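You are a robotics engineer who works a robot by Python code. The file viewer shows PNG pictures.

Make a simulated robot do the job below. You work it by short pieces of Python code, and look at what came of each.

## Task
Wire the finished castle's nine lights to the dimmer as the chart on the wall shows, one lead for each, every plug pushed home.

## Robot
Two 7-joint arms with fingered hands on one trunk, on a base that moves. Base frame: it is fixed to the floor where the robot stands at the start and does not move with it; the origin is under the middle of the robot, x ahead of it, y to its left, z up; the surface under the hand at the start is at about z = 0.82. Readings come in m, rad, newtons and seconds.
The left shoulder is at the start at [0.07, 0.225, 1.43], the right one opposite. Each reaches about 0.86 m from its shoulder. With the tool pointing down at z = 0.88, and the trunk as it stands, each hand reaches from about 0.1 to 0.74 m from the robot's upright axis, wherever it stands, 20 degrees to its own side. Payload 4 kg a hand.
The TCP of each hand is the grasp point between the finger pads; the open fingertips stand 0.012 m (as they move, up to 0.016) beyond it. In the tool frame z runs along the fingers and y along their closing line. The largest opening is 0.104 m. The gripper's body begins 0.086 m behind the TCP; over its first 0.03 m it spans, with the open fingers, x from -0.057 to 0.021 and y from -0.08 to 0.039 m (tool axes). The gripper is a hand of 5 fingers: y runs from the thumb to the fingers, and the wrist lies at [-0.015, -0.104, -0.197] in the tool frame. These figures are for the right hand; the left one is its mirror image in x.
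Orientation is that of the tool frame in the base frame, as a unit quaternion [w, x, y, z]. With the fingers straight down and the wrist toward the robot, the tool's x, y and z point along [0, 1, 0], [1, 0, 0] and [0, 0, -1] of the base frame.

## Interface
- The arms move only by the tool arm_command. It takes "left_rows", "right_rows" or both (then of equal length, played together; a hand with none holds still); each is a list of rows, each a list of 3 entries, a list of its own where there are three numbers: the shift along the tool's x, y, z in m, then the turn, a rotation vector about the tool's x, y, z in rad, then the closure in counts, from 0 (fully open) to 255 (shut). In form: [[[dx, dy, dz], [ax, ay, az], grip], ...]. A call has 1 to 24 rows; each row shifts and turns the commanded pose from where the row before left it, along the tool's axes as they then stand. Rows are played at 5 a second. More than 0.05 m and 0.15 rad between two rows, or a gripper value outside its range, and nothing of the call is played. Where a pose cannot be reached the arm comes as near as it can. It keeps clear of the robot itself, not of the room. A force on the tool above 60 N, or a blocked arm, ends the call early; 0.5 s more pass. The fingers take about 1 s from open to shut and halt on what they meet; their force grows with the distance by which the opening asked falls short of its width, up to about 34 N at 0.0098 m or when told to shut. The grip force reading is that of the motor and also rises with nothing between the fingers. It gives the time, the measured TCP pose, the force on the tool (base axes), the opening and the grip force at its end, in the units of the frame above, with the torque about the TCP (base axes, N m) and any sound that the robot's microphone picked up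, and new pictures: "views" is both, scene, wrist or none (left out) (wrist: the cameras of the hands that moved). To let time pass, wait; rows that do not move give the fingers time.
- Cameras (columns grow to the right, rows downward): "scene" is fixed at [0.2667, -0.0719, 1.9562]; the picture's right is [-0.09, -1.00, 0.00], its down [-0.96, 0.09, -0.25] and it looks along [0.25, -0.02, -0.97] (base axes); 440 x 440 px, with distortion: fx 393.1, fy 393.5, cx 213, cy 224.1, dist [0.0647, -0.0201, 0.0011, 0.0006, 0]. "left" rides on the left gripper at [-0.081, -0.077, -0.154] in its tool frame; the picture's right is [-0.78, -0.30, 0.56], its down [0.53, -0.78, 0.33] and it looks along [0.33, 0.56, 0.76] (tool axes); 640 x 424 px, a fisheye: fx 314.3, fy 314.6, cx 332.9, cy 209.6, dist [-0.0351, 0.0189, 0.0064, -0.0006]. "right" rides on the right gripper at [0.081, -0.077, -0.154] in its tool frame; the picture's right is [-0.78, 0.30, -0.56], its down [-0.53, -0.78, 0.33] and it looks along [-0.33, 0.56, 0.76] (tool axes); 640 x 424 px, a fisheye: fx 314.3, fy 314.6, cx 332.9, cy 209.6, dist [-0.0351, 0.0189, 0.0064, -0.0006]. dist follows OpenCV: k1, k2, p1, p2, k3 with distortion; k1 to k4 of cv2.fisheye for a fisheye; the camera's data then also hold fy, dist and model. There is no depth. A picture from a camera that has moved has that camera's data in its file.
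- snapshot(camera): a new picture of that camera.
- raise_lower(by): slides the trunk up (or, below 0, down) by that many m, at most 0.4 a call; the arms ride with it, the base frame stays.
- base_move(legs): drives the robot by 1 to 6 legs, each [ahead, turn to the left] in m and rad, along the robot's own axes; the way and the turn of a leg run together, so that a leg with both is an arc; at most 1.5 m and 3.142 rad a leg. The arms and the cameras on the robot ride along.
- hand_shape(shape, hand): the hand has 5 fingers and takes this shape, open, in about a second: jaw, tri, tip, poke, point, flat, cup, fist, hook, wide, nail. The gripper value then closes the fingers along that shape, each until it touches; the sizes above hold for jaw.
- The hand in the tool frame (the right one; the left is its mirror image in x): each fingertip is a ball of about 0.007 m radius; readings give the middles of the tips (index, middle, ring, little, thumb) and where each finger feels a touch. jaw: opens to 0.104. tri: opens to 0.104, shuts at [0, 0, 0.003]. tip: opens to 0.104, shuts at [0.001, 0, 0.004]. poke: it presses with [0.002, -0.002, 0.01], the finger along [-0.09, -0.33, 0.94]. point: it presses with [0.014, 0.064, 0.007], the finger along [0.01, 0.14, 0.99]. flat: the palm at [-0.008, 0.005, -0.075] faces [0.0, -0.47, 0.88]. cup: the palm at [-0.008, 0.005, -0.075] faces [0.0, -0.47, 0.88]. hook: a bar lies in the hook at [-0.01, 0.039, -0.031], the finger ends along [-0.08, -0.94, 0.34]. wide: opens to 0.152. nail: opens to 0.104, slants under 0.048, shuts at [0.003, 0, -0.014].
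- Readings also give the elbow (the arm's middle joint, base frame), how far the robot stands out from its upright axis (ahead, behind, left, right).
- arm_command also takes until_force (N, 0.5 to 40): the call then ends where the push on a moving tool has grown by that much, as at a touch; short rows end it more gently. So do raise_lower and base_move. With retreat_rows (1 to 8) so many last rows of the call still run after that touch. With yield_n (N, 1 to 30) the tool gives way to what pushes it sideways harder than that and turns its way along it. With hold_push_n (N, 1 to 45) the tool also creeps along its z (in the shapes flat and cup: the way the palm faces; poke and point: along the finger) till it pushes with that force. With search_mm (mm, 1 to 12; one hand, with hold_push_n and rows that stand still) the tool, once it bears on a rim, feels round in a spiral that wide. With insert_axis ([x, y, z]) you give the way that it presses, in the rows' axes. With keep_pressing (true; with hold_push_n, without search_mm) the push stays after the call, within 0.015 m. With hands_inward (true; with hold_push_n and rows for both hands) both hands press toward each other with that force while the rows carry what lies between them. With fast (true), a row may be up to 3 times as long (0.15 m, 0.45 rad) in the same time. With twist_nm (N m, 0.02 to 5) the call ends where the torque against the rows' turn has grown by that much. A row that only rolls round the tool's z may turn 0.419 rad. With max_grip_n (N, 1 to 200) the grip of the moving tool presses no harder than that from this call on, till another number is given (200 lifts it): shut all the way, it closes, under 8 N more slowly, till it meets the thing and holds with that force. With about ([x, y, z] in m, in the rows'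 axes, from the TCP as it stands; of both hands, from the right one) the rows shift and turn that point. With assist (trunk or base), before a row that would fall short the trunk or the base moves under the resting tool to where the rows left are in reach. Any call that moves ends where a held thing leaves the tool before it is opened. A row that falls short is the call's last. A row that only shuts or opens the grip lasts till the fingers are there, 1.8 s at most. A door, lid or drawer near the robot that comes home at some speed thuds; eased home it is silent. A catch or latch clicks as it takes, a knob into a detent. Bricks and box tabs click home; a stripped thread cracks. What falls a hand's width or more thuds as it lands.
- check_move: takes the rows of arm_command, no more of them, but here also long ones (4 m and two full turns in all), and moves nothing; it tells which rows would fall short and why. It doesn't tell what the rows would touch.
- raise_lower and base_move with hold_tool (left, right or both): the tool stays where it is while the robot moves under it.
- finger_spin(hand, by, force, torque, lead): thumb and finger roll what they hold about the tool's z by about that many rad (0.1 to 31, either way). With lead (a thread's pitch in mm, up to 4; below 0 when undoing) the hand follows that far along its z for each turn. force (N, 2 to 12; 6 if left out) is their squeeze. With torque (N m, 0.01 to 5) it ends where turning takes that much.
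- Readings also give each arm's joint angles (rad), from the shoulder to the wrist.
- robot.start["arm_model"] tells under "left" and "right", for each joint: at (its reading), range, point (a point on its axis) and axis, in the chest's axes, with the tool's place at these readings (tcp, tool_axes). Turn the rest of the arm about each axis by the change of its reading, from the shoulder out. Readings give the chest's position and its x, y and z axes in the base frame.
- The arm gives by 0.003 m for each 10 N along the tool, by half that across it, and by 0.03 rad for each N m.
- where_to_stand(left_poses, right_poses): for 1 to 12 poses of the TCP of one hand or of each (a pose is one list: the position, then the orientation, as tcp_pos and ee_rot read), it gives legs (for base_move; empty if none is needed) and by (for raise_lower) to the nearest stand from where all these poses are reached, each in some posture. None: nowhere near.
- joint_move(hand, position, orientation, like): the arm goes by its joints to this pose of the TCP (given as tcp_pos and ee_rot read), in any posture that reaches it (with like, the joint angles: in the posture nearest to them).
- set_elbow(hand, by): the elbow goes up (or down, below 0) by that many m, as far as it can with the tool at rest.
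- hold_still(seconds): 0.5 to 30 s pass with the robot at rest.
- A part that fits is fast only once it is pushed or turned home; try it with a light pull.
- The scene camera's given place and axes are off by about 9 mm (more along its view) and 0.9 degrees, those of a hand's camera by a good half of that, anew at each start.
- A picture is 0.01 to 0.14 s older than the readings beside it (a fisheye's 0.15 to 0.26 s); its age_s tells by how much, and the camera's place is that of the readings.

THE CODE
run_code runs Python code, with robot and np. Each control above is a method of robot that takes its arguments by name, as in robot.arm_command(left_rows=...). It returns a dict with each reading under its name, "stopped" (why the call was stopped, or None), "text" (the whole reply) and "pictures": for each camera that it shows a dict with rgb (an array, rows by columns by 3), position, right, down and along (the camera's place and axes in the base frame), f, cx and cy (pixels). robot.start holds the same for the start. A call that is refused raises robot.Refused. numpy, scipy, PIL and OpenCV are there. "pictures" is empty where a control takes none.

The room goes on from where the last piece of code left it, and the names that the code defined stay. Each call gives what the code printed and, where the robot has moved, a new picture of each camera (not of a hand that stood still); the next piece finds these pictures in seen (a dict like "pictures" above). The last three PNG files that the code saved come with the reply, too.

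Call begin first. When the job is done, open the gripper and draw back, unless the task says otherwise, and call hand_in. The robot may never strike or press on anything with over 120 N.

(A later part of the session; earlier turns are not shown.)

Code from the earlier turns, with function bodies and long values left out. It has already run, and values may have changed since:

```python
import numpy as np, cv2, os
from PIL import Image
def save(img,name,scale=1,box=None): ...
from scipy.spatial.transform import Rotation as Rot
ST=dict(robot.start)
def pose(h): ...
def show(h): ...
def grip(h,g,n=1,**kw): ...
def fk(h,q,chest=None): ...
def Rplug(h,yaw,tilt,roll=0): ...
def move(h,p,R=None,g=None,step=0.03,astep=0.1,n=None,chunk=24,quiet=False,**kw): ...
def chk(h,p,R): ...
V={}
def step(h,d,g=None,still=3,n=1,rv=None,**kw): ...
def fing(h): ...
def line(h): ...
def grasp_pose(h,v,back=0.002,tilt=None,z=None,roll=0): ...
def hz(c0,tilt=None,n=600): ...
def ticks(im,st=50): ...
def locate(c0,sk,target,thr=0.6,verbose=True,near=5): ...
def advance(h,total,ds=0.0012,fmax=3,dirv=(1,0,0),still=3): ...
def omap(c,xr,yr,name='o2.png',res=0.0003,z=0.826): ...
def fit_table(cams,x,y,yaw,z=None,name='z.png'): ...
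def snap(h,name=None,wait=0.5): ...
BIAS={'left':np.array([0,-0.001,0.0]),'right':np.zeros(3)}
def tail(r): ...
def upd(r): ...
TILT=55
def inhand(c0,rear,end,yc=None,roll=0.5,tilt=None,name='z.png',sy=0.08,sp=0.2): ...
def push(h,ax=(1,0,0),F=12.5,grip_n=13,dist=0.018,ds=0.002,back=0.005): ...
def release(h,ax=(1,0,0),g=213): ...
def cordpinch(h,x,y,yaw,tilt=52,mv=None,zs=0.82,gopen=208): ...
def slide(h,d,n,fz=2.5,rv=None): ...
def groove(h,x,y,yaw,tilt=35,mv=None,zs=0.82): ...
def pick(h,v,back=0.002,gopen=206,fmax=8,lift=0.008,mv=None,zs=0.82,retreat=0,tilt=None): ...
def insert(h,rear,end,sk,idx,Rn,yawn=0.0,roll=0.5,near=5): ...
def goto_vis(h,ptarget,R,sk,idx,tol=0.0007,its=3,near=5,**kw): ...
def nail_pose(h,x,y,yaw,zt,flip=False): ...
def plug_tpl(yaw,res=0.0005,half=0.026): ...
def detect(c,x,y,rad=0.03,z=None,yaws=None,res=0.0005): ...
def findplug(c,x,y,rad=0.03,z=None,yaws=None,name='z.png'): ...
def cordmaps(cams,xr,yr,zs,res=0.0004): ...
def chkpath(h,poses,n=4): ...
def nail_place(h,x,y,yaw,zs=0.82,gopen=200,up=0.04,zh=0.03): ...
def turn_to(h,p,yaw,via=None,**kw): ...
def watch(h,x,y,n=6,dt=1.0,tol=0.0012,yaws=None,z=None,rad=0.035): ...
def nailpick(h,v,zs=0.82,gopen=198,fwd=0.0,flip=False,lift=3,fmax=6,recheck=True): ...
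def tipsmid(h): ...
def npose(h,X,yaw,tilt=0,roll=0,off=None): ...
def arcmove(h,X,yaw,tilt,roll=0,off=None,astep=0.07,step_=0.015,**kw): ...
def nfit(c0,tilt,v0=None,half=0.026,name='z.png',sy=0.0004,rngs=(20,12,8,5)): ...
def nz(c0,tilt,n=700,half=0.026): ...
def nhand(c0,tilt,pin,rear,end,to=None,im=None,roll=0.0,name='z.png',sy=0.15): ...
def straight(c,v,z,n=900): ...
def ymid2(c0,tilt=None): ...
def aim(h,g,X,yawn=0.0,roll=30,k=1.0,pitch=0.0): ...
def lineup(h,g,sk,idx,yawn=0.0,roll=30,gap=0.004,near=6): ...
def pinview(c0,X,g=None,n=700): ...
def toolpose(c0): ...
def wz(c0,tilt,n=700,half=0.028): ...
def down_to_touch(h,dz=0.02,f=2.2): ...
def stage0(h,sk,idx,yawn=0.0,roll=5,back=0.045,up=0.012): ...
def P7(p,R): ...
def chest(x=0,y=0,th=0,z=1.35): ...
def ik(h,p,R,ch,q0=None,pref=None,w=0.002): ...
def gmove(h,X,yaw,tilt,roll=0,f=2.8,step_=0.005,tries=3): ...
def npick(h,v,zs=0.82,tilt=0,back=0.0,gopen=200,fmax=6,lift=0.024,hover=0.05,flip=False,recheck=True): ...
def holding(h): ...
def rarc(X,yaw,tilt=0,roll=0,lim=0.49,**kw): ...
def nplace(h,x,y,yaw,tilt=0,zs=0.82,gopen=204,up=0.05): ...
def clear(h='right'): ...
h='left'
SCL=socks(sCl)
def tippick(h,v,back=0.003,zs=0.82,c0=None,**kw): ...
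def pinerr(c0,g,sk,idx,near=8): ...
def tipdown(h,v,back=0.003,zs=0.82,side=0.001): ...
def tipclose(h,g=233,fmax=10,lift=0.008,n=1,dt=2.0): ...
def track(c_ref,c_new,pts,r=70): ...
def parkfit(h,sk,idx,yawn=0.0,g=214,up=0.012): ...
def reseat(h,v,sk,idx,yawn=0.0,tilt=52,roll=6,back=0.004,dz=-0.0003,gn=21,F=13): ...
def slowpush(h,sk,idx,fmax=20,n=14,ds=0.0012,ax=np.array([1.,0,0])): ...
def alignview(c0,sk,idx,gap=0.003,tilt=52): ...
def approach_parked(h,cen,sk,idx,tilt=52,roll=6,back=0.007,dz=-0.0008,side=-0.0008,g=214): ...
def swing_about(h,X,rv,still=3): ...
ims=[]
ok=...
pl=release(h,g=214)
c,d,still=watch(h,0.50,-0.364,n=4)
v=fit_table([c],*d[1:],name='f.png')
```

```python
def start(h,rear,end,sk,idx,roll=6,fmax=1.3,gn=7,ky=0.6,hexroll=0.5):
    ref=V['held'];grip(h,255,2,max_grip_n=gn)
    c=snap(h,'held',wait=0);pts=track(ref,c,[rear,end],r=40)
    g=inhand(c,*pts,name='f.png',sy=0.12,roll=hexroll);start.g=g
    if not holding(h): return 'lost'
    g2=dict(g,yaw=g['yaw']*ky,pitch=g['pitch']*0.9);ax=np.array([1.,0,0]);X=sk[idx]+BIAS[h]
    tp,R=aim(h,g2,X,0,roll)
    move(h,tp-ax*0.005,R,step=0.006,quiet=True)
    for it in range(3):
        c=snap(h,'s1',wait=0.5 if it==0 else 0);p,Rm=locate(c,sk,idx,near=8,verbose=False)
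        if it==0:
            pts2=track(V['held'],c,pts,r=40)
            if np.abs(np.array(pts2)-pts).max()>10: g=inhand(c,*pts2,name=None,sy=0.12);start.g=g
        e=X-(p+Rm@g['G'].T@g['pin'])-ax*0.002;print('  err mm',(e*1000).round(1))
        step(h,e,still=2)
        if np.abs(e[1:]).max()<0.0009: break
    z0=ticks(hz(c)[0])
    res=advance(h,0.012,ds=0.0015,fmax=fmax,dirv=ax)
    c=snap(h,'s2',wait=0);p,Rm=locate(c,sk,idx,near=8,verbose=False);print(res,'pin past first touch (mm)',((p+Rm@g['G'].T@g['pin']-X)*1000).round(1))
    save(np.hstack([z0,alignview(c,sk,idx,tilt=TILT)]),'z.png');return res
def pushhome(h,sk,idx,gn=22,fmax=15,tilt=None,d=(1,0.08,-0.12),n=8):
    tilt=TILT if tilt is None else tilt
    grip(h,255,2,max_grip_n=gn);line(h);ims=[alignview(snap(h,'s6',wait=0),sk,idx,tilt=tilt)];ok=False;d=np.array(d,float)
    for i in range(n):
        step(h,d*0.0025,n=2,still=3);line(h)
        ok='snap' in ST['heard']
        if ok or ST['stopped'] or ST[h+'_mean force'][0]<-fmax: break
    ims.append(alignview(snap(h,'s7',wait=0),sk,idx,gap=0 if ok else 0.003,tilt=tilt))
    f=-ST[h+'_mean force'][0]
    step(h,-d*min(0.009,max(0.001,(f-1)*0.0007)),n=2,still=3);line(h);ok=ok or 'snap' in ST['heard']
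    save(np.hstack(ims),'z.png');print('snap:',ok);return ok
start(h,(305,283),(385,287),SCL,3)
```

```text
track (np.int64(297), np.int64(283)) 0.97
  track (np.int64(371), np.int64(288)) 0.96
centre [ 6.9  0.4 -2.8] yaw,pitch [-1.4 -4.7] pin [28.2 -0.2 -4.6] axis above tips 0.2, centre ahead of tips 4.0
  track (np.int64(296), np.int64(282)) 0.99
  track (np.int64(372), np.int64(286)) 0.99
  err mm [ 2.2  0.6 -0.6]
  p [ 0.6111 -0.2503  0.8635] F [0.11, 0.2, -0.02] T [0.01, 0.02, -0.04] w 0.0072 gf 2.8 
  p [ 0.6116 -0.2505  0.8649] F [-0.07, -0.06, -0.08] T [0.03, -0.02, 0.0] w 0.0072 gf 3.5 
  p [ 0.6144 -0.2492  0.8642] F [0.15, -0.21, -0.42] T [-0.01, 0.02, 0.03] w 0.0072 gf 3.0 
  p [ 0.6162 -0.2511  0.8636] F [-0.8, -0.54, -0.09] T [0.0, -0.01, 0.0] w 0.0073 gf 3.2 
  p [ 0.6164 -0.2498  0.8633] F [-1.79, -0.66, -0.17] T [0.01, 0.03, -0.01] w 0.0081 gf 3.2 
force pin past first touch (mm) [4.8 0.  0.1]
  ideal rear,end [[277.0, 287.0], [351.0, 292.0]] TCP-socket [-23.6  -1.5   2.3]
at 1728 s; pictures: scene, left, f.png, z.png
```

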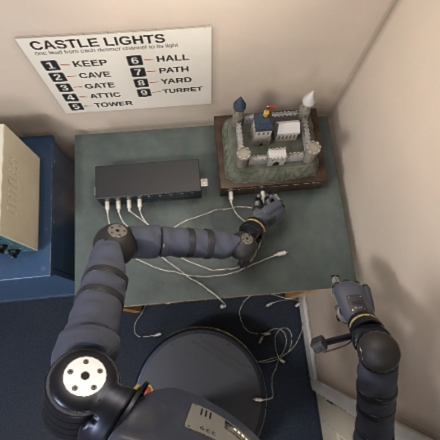

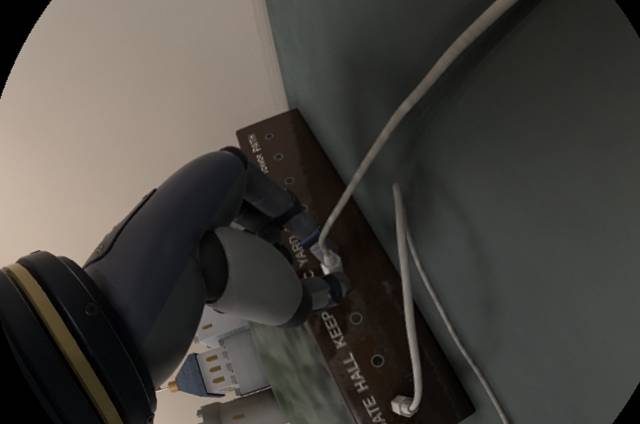

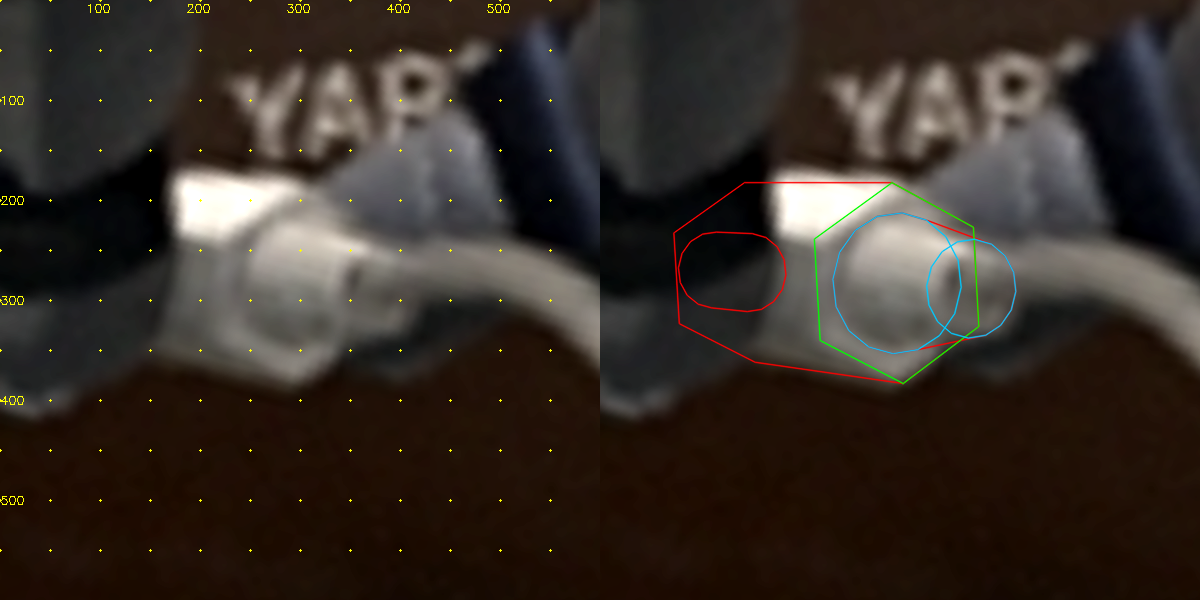

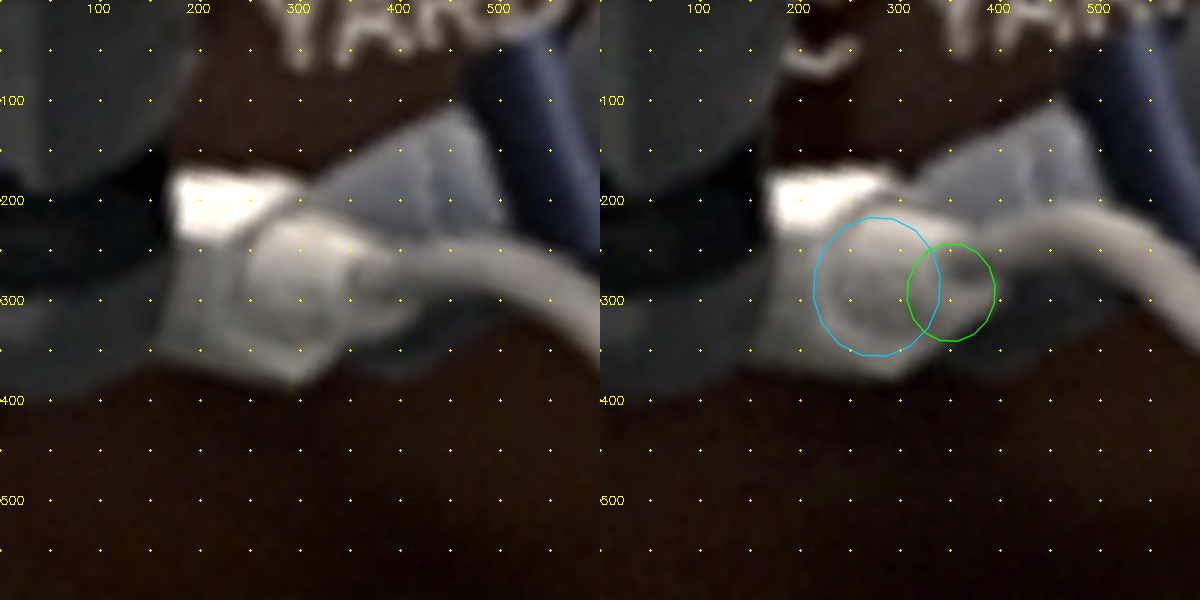

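```python
step(h,[0,-0.0004,-0.0004],still=1)
ok=pushhome(h,SCL,3)
if ok: print('pull',release(h,g=214))
```

```text
p [ 0.6164 -0.2501  0.8632] F [-1.12, -0.4, -0.11] T [0.02, 0.01, -0.01] w 0.0057 gf 9.7 
  ideal rear,end [[270.0, 285.0], [344.0, 290.0]] TCP-socket [-23.9  -1.8   2.2]
  p [ 0.6179 -0.2519  0.8638] F [-3.32, -0.52, -0.18] T [0.01, 0.01, -0.02] w 0.0066 gf 22.7 
  p [ 0.6197 -0.2513  0.8639] F [-5.06, 0.04, -0.06] T [-0.02, 0.0, 0.0] w 0.0058 gf 21.4 
  p [ 0.6196 -0.2495  0.8623] F [-6.81, -0.64, 0.09] T [-0.02, 0.01, 0.02] w 0.0058 gf 21.4 
  p [ 0.6228 -0.2515  0.8625] F [-7.09, -0.21, 0.73] T [-0.02, -0.03, -0.01] w 0.0058 gf 22.4 
!! heard: snap
  p [ 0.6239 -0.2521  0.8627] F [-7.46, -0.07, 1.17] T [0.0, 0.04, -0.03] w 0.0057 gf 21.6 
  ideal rear,end [[313.0, 273.0], [393.0, 279.0]] TCP-socket [-14.7  -1.8   1.3]
  p [ 0.6234 -0.2519  0.8628] F [-2.39, -1.33, -0.73] T [-0.04, -0.01, -0.01] w 0.0057 gf 22.0 
snap: True
  p [ 0.6235 -0.2503  0.863 ] F [1.7, -2.03, -0.46] T [-0.05, 0.01, -0.05] w 0.0058 gf 21.6 
  p [ 0.6238 -0.2496  0.8623] F [0.34, -0.55, -0.02] T [-0.02, -0.03, 0.01] w 0.0156 gf 0.0 
left t=1747.1 p [ 0.6195 -0.2493  0.8946] F [-0.1  0.8  0. ] w 0.0156 gf 0.0 elb [0.4648 0.1358 1.1071] out [0.674, 0.27, 0.449, 0.412] stop None
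pull 1.7
at 1747 s; pictures: scene, left, z.png
```

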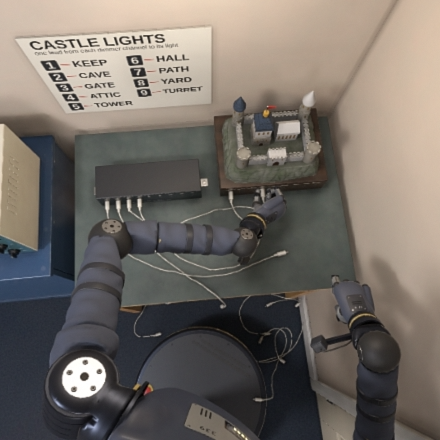

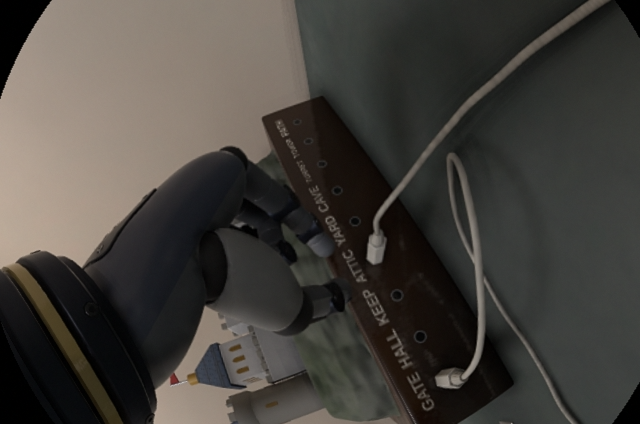

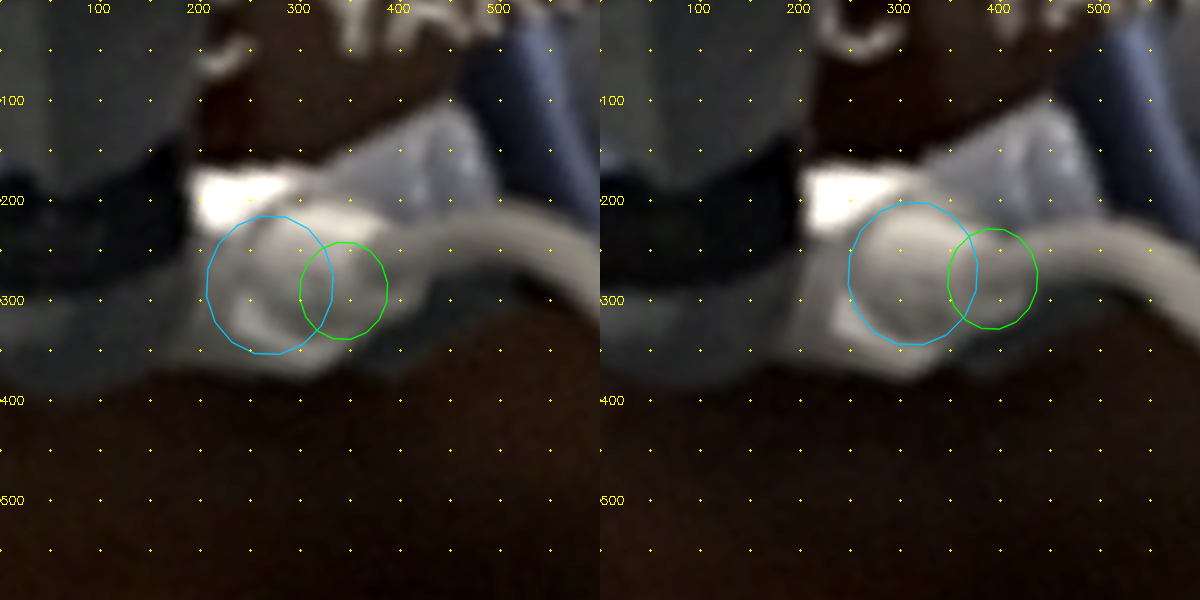

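```python
move(h,[0.55,-0.25,0.94],Rplug(h,-15,45,8),step=0.02,quiet=True)
move(h,[0.46,-0.27,0.915],Rplug(h,-60,30,10),step=0.025,g=206);clear(h)
c,d,still=watch(h,0.455,-0.29,n=3);v=fit_table([c],*d[1:],name='f.png');print(still)
omap(c,(0.36,0.62),(-0.42,-0.08),res=0.0004)
print(chk(h,*grasp_pose(h,v,0.003)))
```

```text
left t=1753.7 p [ 0.4601 -0.269   0.9158] F [ 0.5 -0.5  0. ] w 0.0181 gf 0.0 elb [0.5116 0.1232 1.2284] out [0.555, 0.27, 0.471, 0.412] stop None
   left elbow [0.5116, 0.1232, 1.2284] wrist [ 0.479 -0.16   1.11 ] cam [ 0.438 -0.112  1.022] tcp [ 0.46  -0.269  0.916]
  t 1754 match 0.89 0.4535 -0.2945 -78
  t 1756 match 0.89 0.4535 -0.2950 -78
plug [ 0.4525 -0.2903  0.8265] [-80.2   0.    0. ] n [48] med 0.49
True
every row is in reach
left fingertips at the last pose, as now bent (base frame): [[0.435, -0.292, 0.826], [0.449, -0.253, 0.862], [0.453, -0.254, 0.881], [0.454, -0.255, 0.893], [0.469, -0.286, 0.826]]
at 1758 s; pictures: scene, left, f.png, o2.png
```

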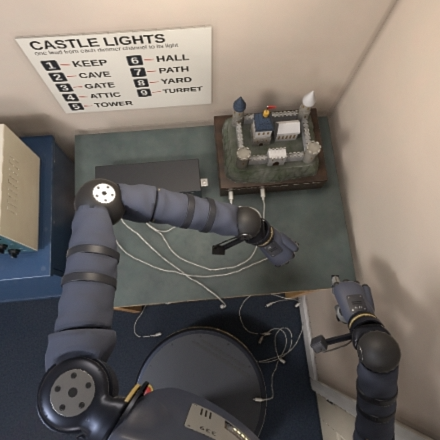

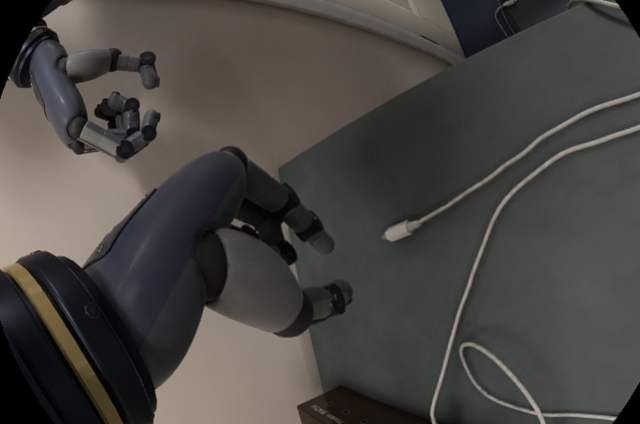

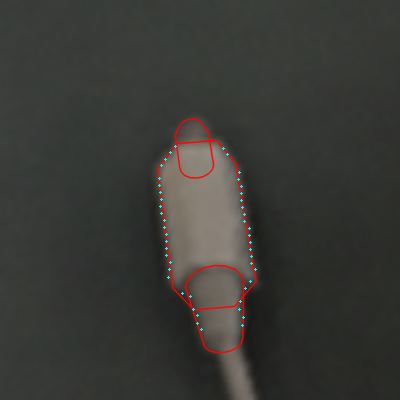

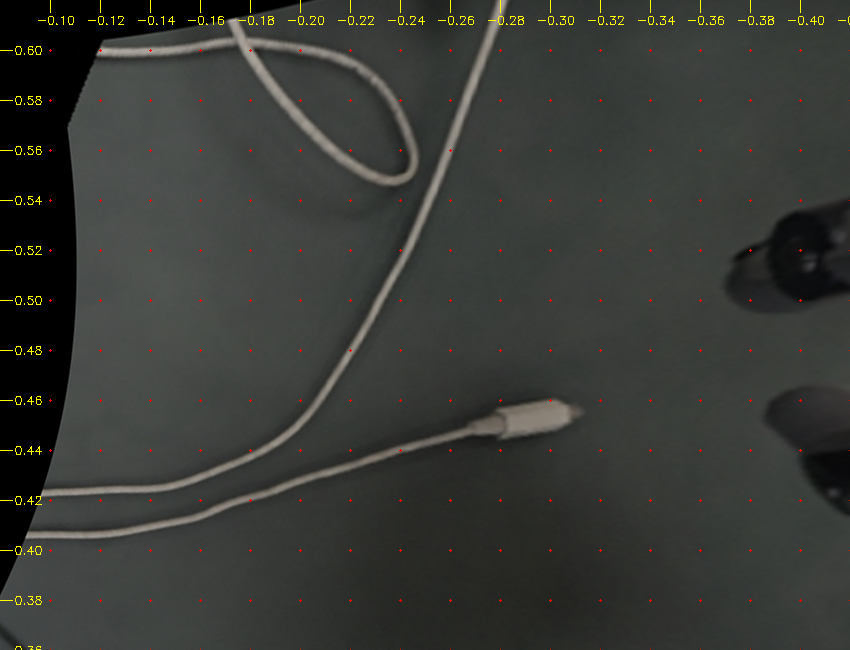

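```python
if tipdown(h,v):
    tipclose(h,g=243,fmax=8);z=np.array(Image.open('z.png'));save(z,'n.png')
    if holding(h):
        move(h,[0.49,-0.28,0.875],Rplug(h,-45,TILT,5),step=0.012,astep=0.1,quiet=True)
        if not ST['stopped']: stage0(h,SCL,2,back=0.05,up=0.018)
```

```text
plug [ 0.4529 -0.2942  0.8265] [-79.9   0.   28.6] n [25] med 0.55
  p [ 0.4526 -0.2881  0.8298] F [0.33, 0.16, 1.09] T [0.02, -0.02, -0.01] w 0.0216 gf 0.0 
  p [ 0.4526 -0.2877  0.8297] F [-0.02, -0.04, 2.53] T [0.0, 0.02, 0.01] w 0.0173 gf 0.6 
  tips [ 0.4403 -0.2914  0.827 ] [ 0.4666 -0.2873  0.8286] [[-0.0027, 0.0133, 0.0121], None, None, None, [-0.0031, -0.0179, 0.011]]
  p [ 0.4519 -0.2892  0.8291] F [-0.62, 0.13, 3.21] T [0.0, 0.02, 0.02] w 0.0128 gf 8.0 
  p [ 0.4534 -0.288   0.8364] F [0.05, 0.17, 0.09] T [0.02, 0.01, -0.01] w 0.0127 gf 3.7 
  w 0.0127 gf 3.7 idx [-0.0009, 0.0118, 0.0027] th [0.0002, -0.0114, 0.0018] touch [[-0.0002, 0.0069, 0.0037], None, None, None, [-0.0011, -0.0054, 0.003]] F [0.05, 0.17, 0.09]
!! left hand out of reach, approached as far as the arm can: row 6 (row 6: joint 3, 5 at its end (1 is at the shoulder); short by 0.005 m and 0.035 rad)
left t=1779.1 p [ 0.5535 -0.2411  0.8768] F [-0.7  0.   0. ] w 0.0124 gf 3.1 elb [0.5005 0.0517 1.2683] out [0.609, 0.27, 0.406, 0.412] stop None
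  w 0.0124 gf 3.7 idx [-0.0007, 0.0112, 0.0039] th [0.0002, -0.0114, 0.0018] touch [[-0.0015, 0.0061, 0.0036], None, None, None, [-0.0009, -0.0049, 0.0031]] F [0.04, 0.44, -0.12]
at 1780 s; pictures: scene, left, f.png, n.png, z.png
```

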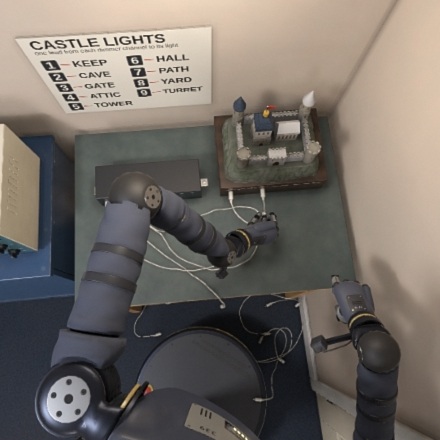

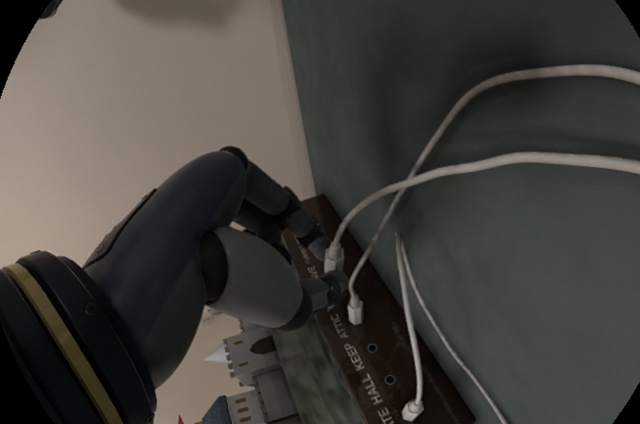

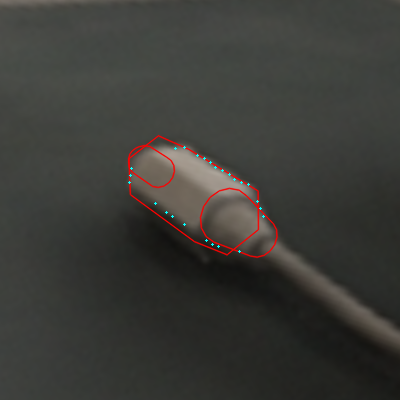

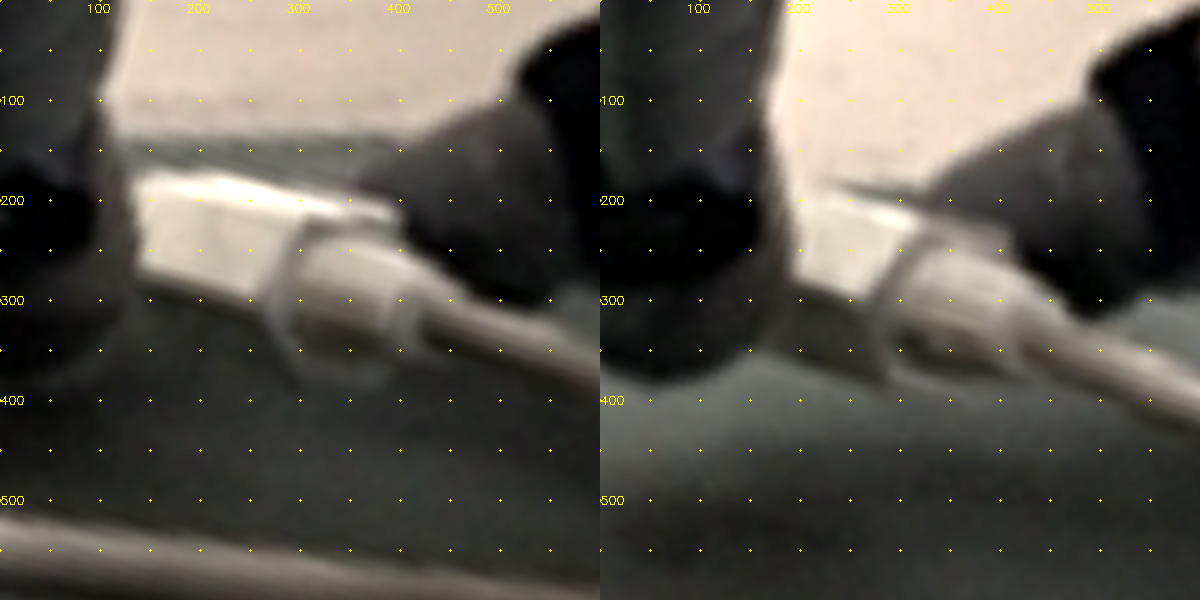

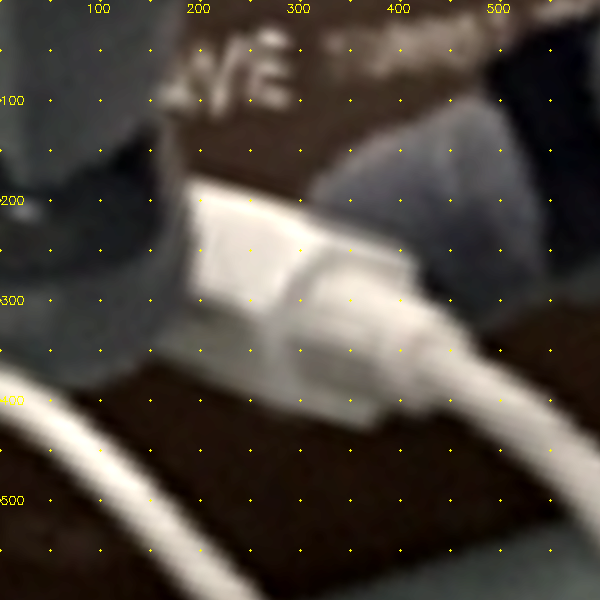

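```python
print(ST['left_joint angles'],V['s7']['q'],V['pre']['q'])
p,R=pose(h);print(np.degrees(Rot.from_matrix(R@Rplug(h,0,55).T).as_rotvec()))
ch=(np.array(ST['chest position']),np.array(ST['chest axes']).T)
q=np.array(ST['left_joint angles'])
for dz in (0,-0.04,-0.08,-0.12,-0.16):
    q,e,pts=ik(h,p,R,ch,q0=q,pref=lambda pts:[(pts[3][2]-(1.268+dz))*20]);print(dz,q.round(2),round(e,4),pts[3].round(3))
```

```text
[1.578, 0.363, -2.56, 1.73, 2.859, 0.871, -1.957] [0.887, 0.513, -1.503, 1.436, -0.211, -0.874, 0.291] [0.766, 0.552, -1.297, 1.246, 2.246, -0.744, -2.793]
[  4.7557  -0.6147 -17.108 ]
0 [ 1.55  0.4  -2.53  1.73  2.82  0.85 -1.98] 0.0057 [0.506 0.065 1.262]
-0.04 [ 1.47  0.49 -2.38  1.72  2.82  0.82 -2.13] 0.0068 [0.509 0.093 1.238]
-0.08 [ 1.35  0.58 -2.2   1.72  2.82  0.78 -2.31] 0.0092 [0.507 0.123 1.208]
-0.12 [ 1.22  0.64 -2.04  1.72  2.82  0.75 -2.46] 0.0121 [0.5   0.146 1.181]
-0.16 [ 1.1   0.67 -1.88  1.72  2.82  0.73 -2.59] 0.0153 [0.49  0.163 1.156]
at 1780 s; pictures: none, as the robot has not moved
```

```python
def tipplace(h,x,y,yaw,zs=0.82):
    R=Rplug(h,yaw,TILT,0)
    move(h,[x,y,zs+0.035],R,step=0.012,quiet=True)
    move(h,[x,y,zs+0.006],R,step=0.003,until_force=2.5)
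    grip(h,206,2);upd(robot.hold_still(seconds=0.5))
    move(h,pose(h)[0]+[0,0,0.05],step=0.01,quiet=True)
move(h,[0.50,-0.275,0.875],Rplug(h,-30,TILT,3),step=0.015,quiet=True)
tipplace(h,0.49,-0.282,-30)
def Q4(R): q=Rot.from_matrix(R).as_quat();return [float(q[3]),float(q[0]),float(q[1]),float(q[2])]
def jmove(h,p,R,like=None):
    kw={} if like is None else dict(like=[float(a) for a in like])
    r=upd(robot.joint_move(hand=h,position=[float(a) for a in p],orientation=Q4(R),**kw));show(h);print(ST[h+'_joint angles']);return r
move(h,[0.47,-0.15,1.03],Rplug(h,-35,40,3),step=0.03);print(ST['left_joint angles'])
q,e,pts=ik(h,np.array([0.47,-0.15,1.03]),Rplug(h,-10,35,5),(np.array(ST['chest position']),np.array(ST['chest axes']).T),q0=V['s7']['q']);print(q,e)
```

```text
left t=1788.6 p [ 0.4893 -0.2825  0.8301] F [0.7 0.1 2.6] w 0.0096 gf 5.0 elb [0.4942 0.0862 1.1738] out [0.579, 0.27, 0.435, 0.411] stop stopped in row 10 (left hand): the force on the tool changed by as much as was asked; the commanded pose now lies on the row's line, as far along as the tool got
!! left hand out of reach, approached as far as the arm can: row 6 (row 6: joint 3, 5 at its end (1 is at the shoulder); short by 0.031 m and 0.052 rad)
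left t=1794.8 p [ 0.4769 -0.1897  0.9836] F [-0.2  0.3 -0.2] w 0.0223 gf 0.0 elb [0.5042 0.1706 1.3568] out [0.515, 0.27, 0.508, 0.411] stop None
[1.937, 0.707, -2.573, 2.183, 2.847, 0.504, -2.124]
[ 1.148   0.9644 -1.392   2.3518  0.6139 -1.1655  0.1204] 3.7458784962053756e-07
at 1795 s; pictures: scene, left
```

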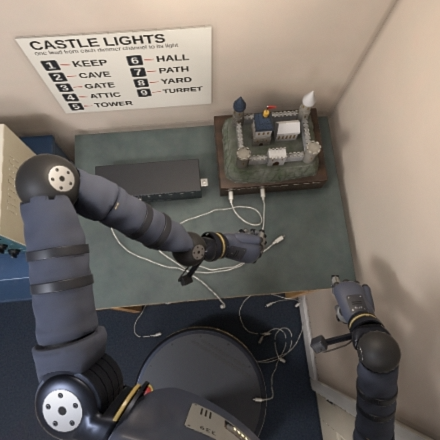

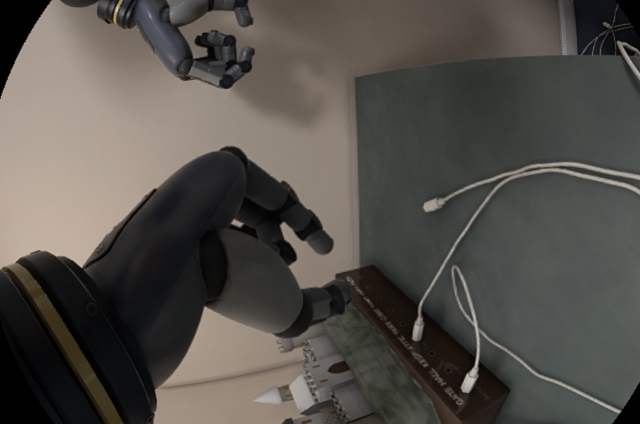

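```python
def CH(): return (np.array(ST['chest position']),np.array(ST['chest axes']).T)
def jpath(h,q1,n=8):
    q0=np.array(ST[h+'_joint angles']);out=[]
    for t in np.linspace(0,1,n+1):
        p,R,pts=fk(h,q0+(q1-q0)*t,CH());cam=p+R@np.array([-0.081 if h=='left' else 0.081,-0.077,-0.154]);out.append(np.r_[p,cam,pts[3]])
    return np.array(out)
tgt=np.array([0.45,-0.15,1.03]);Rt=Rplug(h,-10,35,5)
q,e,pts=ik(h,tgt,Rt,CH(),q0=q);P_=jpath(h,q);print(P_.round(3))
if P_[:,2].min()>0.93 and P_[:,0].max()<0.6 and P_[:,5].min()>0.93: jmove(h,tgt,Rt,like=q)
```

```text
[[ 0.477 -0.189  0.984  0.381 -0.034  1.039  0.507  0.17   1.358]
 [ 0.387 -0.216  0.996  0.341 -0.041  1.055  0.512  0.174  1.333]
 [ 0.316 -0.214  1.008  0.314 -0.035  1.073  0.514  0.179  1.309]
 [ 0.274 -0.196  1.011  0.302 -0.024  1.087  0.514  0.186  1.287]
 [ 0.264 -0.177  1.004  0.298 -0.016  1.099  0.513  0.194  1.265]
 [ 0.284 -0.165  0.994  0.297 -0.013  1.107  0.51   0.203  1.245]
 [ 0.326 -0.161  0.991  0.297 -0.017  1.112  0.505  0.214  1.226]
 [ 0.385 -0.159  1.002  0.299 -0.031  1.114  0.498  0.226  1.21 ]
 [ 0.45  -0.15   1.03   0.31  -0.054  1.116  0.491  0.239  1.195]]
left t=1801.4 p [ 0.4515 -0.15    1.0295] F [0.6 0.4 0. ] w 0.0223 gf 0.0 elb [0.4887 0.2368 1.1907] out [0.513, 0.27, 0.546, 0.411] stop None
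[1.124, 0.929, -1.384, 2.395, 0.578, -1.237, 0.161]
at 1802 s; pictures: scene, left
```

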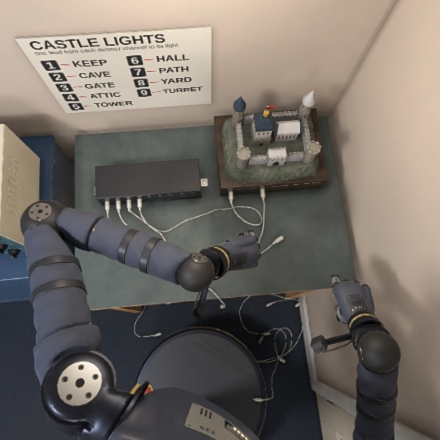

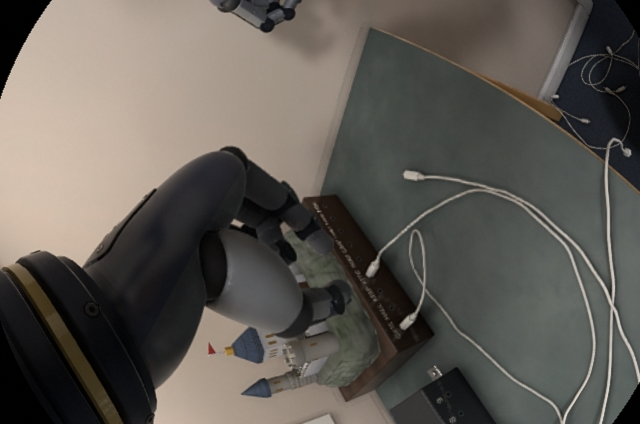

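```python
move(h,[0.485,-0.28,0.915],Rplug(h,-35,30,10),step=0.025,g=206);print(ST['left_joint angles'])
upd(robot.set_elbow(hand=h,by=-0.08));print(ST['left_joint angles'],ST['left_elbow'])
c,d,still=watch(h,0.495,-0.29,n=3);v=fit_table([c],*d[1:],name='f.png');print(still)
print(ik(h,*grasp_pose(h,v,0.003),CH())[0])
if tipdown(h,v):
    print(ST['left_joint angles'])
    tipclose(h,g=241,fmax=8)
```

```text
left t=1806.4 p [ 0.4818 -0.2806  0.9162] F [-0.8  0.6  0.4] w 0.0223 gf 0.0 elb [0.4935 0.1327 1.164 ] out [0.586, 0.27, 0.457, 0.411] stop None
[1.148, 0.59, -1.546, 1.719, 0.935, -0.782, -0.511]
[0.791, 0.51, -1.068, 1.716, 0.838, -1.033, -0.791] [0.4453, 0.1393, 1.0806]
  t 1809 match 0.91 0.4980 -0.2880 -60
  t 1810 match 0.91 0.4980 -0.2880 -60
plug [ 0.4967 -0.2849  0.8265] [-60.1   0.    0. ] n [41] med 0.82
True
[ 0.636   0.6024 -1.1614  1.3775  1.9803 -0.448  -2.4608]
plug [ 0.4939 -0.2845  0.8265] [-61.4   0.   28.6] n [34] med 1.14
  p [ 0.4923 -0.2791  0.83  ] F [0.14, 0.36, 0.27] T [0.01, -0.01, -0.04] w 0.0223 gf 0.0 
  p [ 0.4925 -0.2789  0.8297] F [0.15, 0.08, 0.46] T [-0.02, 0.0, 0.02] w 0.0198 gf 0.1 
  p [ 0.494  -0.2783  0.8297] F [0.54, 0.08, 2.44] T [-0.05, 0.04, 0.03] w 0.0217 gf 0.1 
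  tips [ 0.4799 -0.2883  0.8265] [ 0.5114 -0.2721  0.8275] [[-0.0032, 0.0192, 0.0122], None, None, None, None]
[0.548, 0.565, -0.997, 1.379, 1.829, -0.562, -2.421]
  p [ 0.4916 -0.2774  0.8294] F [-1.15, -0.33, 4.32] T [-0.07, 0.01, -0.02] w 0.0068 gf 5.1 
  p [ 0.4923 -0.2784  0.8363] F [-0.08, 0.18, -0.07] T [-0.02, -0.03, 0.0] w 0.0072 gf 3.3 
  w 0.0072 gf 3.3 idx [-0.0006, 0.0087, 0.0046] th [-0.0013, -0.0139, 0.0035] touch [[-0.0013, 0.0034, 0.0051], None, None, None, [-0.0017, -0.0073, 0.004]] F [-0.08, 0.18, -0.07]
at 1827 s; pictures: scene, left, f.png, z.png
```

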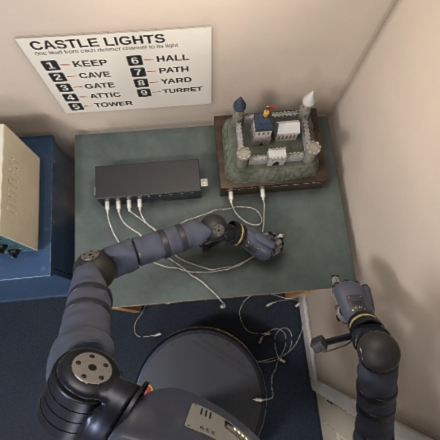

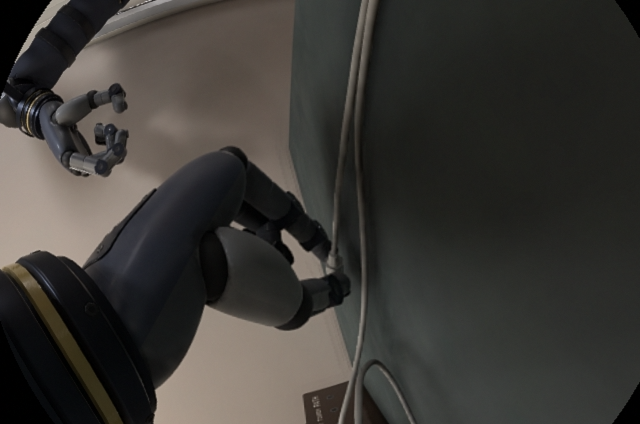

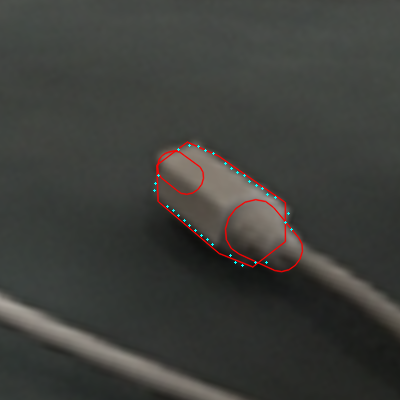

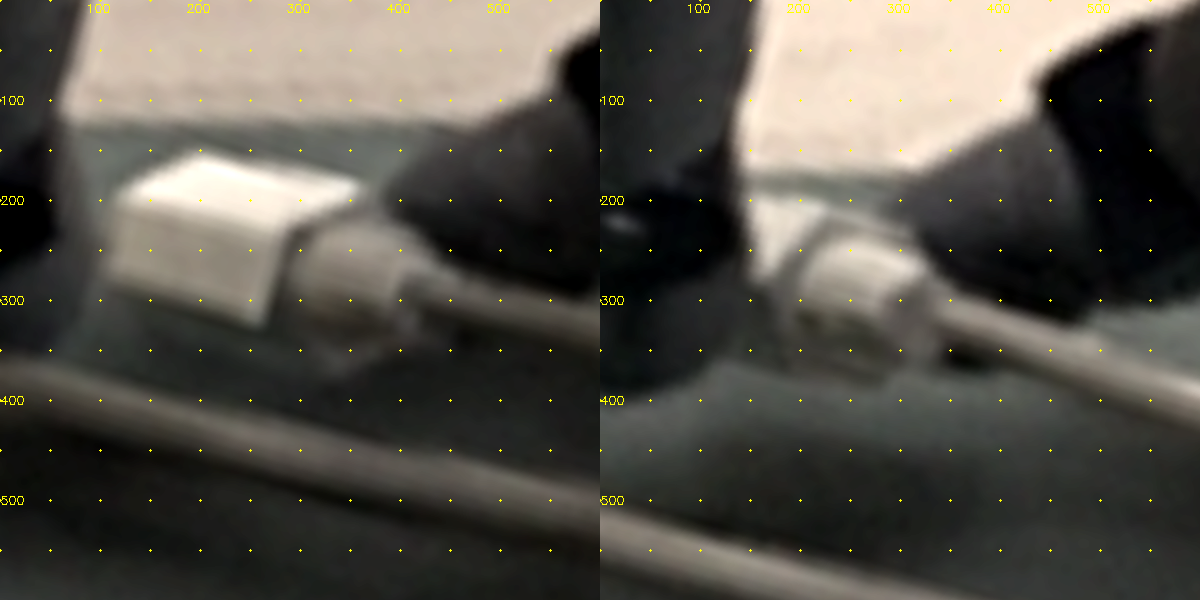

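```python
path=[([0.50,-0.275,0.875],Rplug(h,-55,45,20)),([0.54,-0.24,0.885],Rplug(h,-15,45,15)),(SCL[2]+[-0.05,0,0.018],Rplug(h,0,TILT,5))]
t=chkpath(h,path,n=7);print(t[:200])
if t.startswith('every'):
    for p,R in path:
        move(h,p,R,step=0.015,astep=0.1,quiet=True);print(ST['left_joint angles'])
        if ST['stopped'] or ST['short']: break
    c=snap(h,'held');fing(h);save(ticks(hz(c)[0]),'z.png')
```

```text
every row is in reach
left fingertips at the last pose, as now bent (base frame): [[0.595, -0.228, 0.874], [0.553, -0.218, 0.916], [0.558, -0.216, 0.934], [0.559, -0.216, 0.946], [0.594, -0.204, 0.878
[0.799, 0.604, -1.234, 1.66, 0.901, -0.742, -1.314]
[0.585, 0.503, -0.979, 1.744, 0.255, -1.042, -0.541]
[0.426, 0.485, -0.857, 1.695, -0.173, -0.895, -0.258]
  w 0.0055 gf 0.6 idx [-0.0014, 0.0093, 0.005] th [-0.0013, -0.0139, 0.0035] touch [[-0.0008, 0.0038, 0.0044], None, None, None, [-0.0023, -0.0078, 0.0042]] F [-0.39, -0.17, -0.06]
at 1837 s; pictures: scene, left, z.png
```

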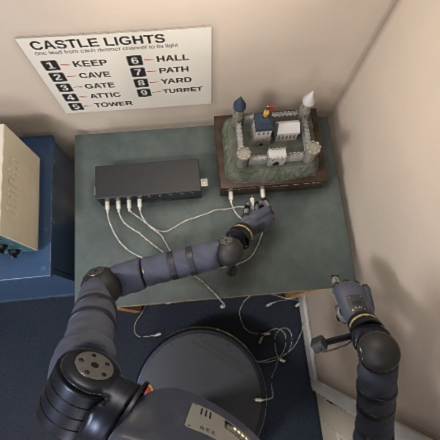

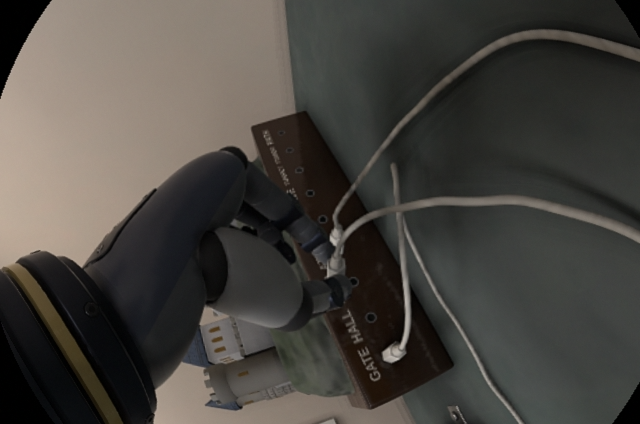

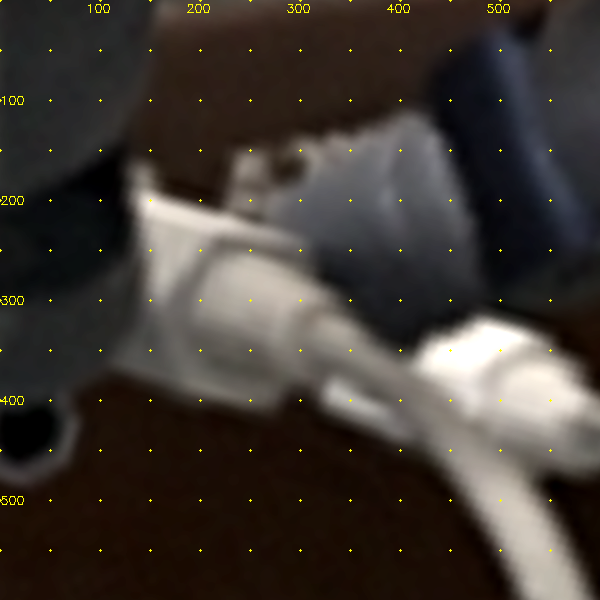

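```python
start(h,(247,315),(318,343),SCL,2,roll=0,hexroll=0)
```

```text
track (np.int64(257), np.int64(312)) 0.93
  track (np.int64(323), np.int64(338)) 0.96
centre [ 9.3  1.5 -3.5] yaw,pitch [-3.3  1.3] pin [30.6  0.3 -3. ] axis above tips -1.2, centre ahead of tips 7.2
  track (np.int64(267), np.int64(312)) 0.82
  track (np.int64(311), np.int64(312)) 0.69
centre [ 5.9  1.  -4.8] yaw,pitch [-10.4  -7.2] pin [26.7 -2.8 -7.5] axis above tips -1.3, centre ahead of tips 4.0
  err mm [7.  3.6 3.8]
  err mm [-0.2 -0.2 -0.1]
  p [ 0.6113 -0.2168  0.8693] F [-1.0, 0.12, -0.21] T [0.0, 0.03, 0.01] w 0.0072 gf 3.5 
  p [ 0.612  -0.2177  0.8689] F [-2.69, -0.16, 0.1] T [0.04, 0.03, 0.01] w 0.0041 gf 6.8 
force pin past first touch (mm) [-1.1 -1.   0.1]
  ideal rear,end [[264.0, 371.0], [333.0, 398.0]] TCP-socket [-27.8  -0.1   8. ]
at 1849 s; pictures: scene, left, f.png, z.png
```

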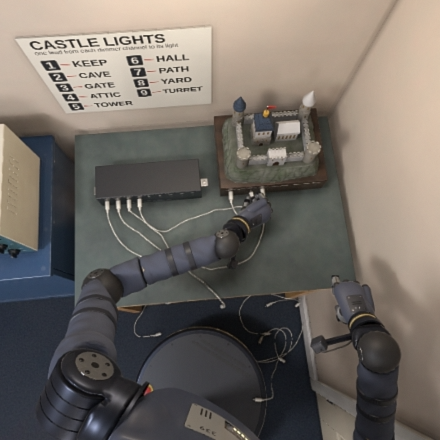

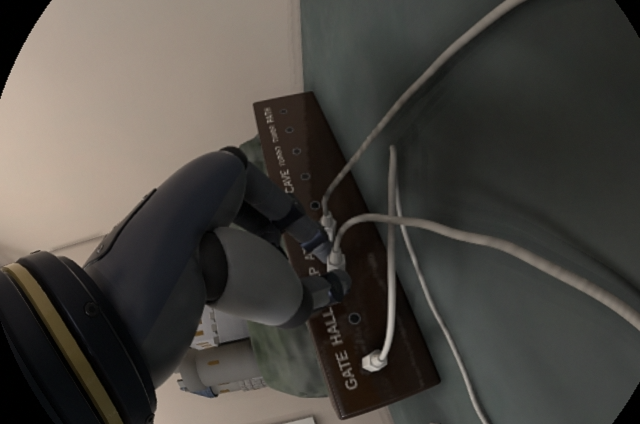

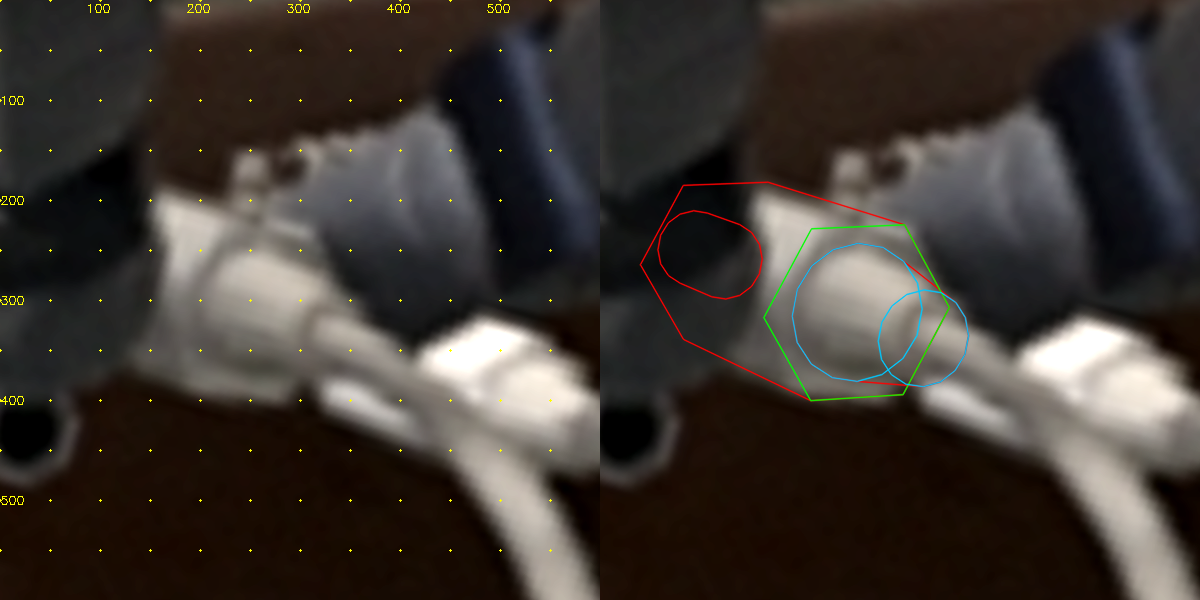

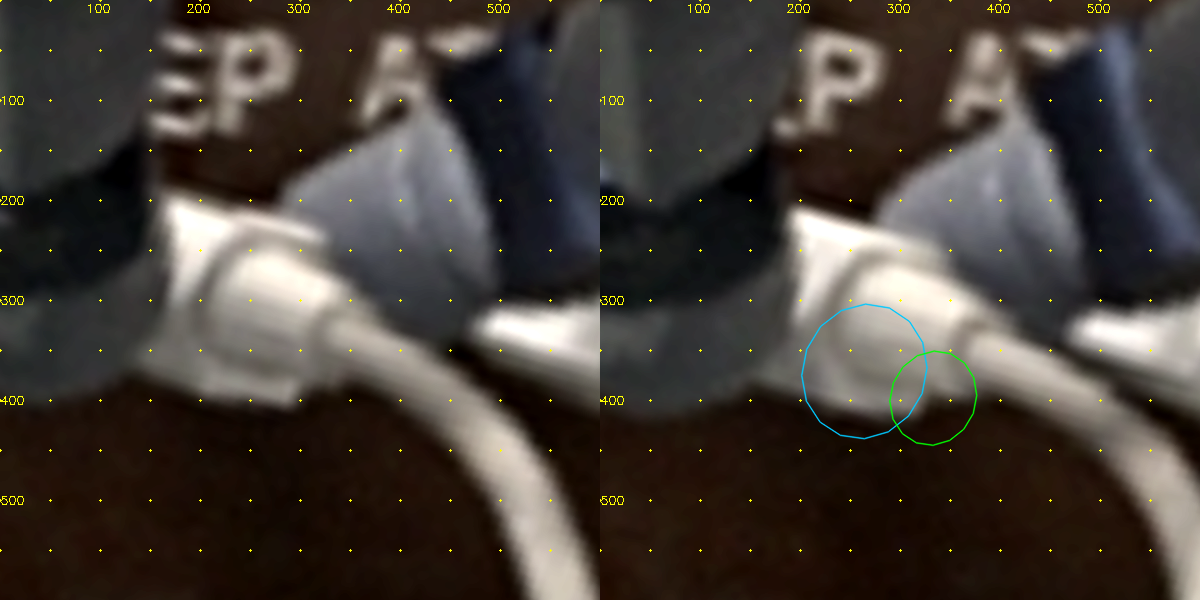

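```python
step(h,[-0.008,0,0],n=3,still=3);line(h)
c=snap(h,'held',wait=0);fing(h);save(ticks(hz(c)[0]),'z.png')
```

```text
p [ 0.6061 -0.2172  0.8688] F [0.25, -0.08, -0.36] T [-0.01, 0.04, -0.01] w 0.0036 gf 2.5 
  w 0.0036 gf 2.5 idx [-0.0005, 0.0103, 0.0048] th [0.0, -0.0122, 0.0035] touch [[-0.0018, 0.0046, 0.0048], None, None, None, [-0.0017, -0.0063, 0.0042]] F [0.25, -0.08, -0.36]
at 1854 s; pictures: scene, left, z.png
```

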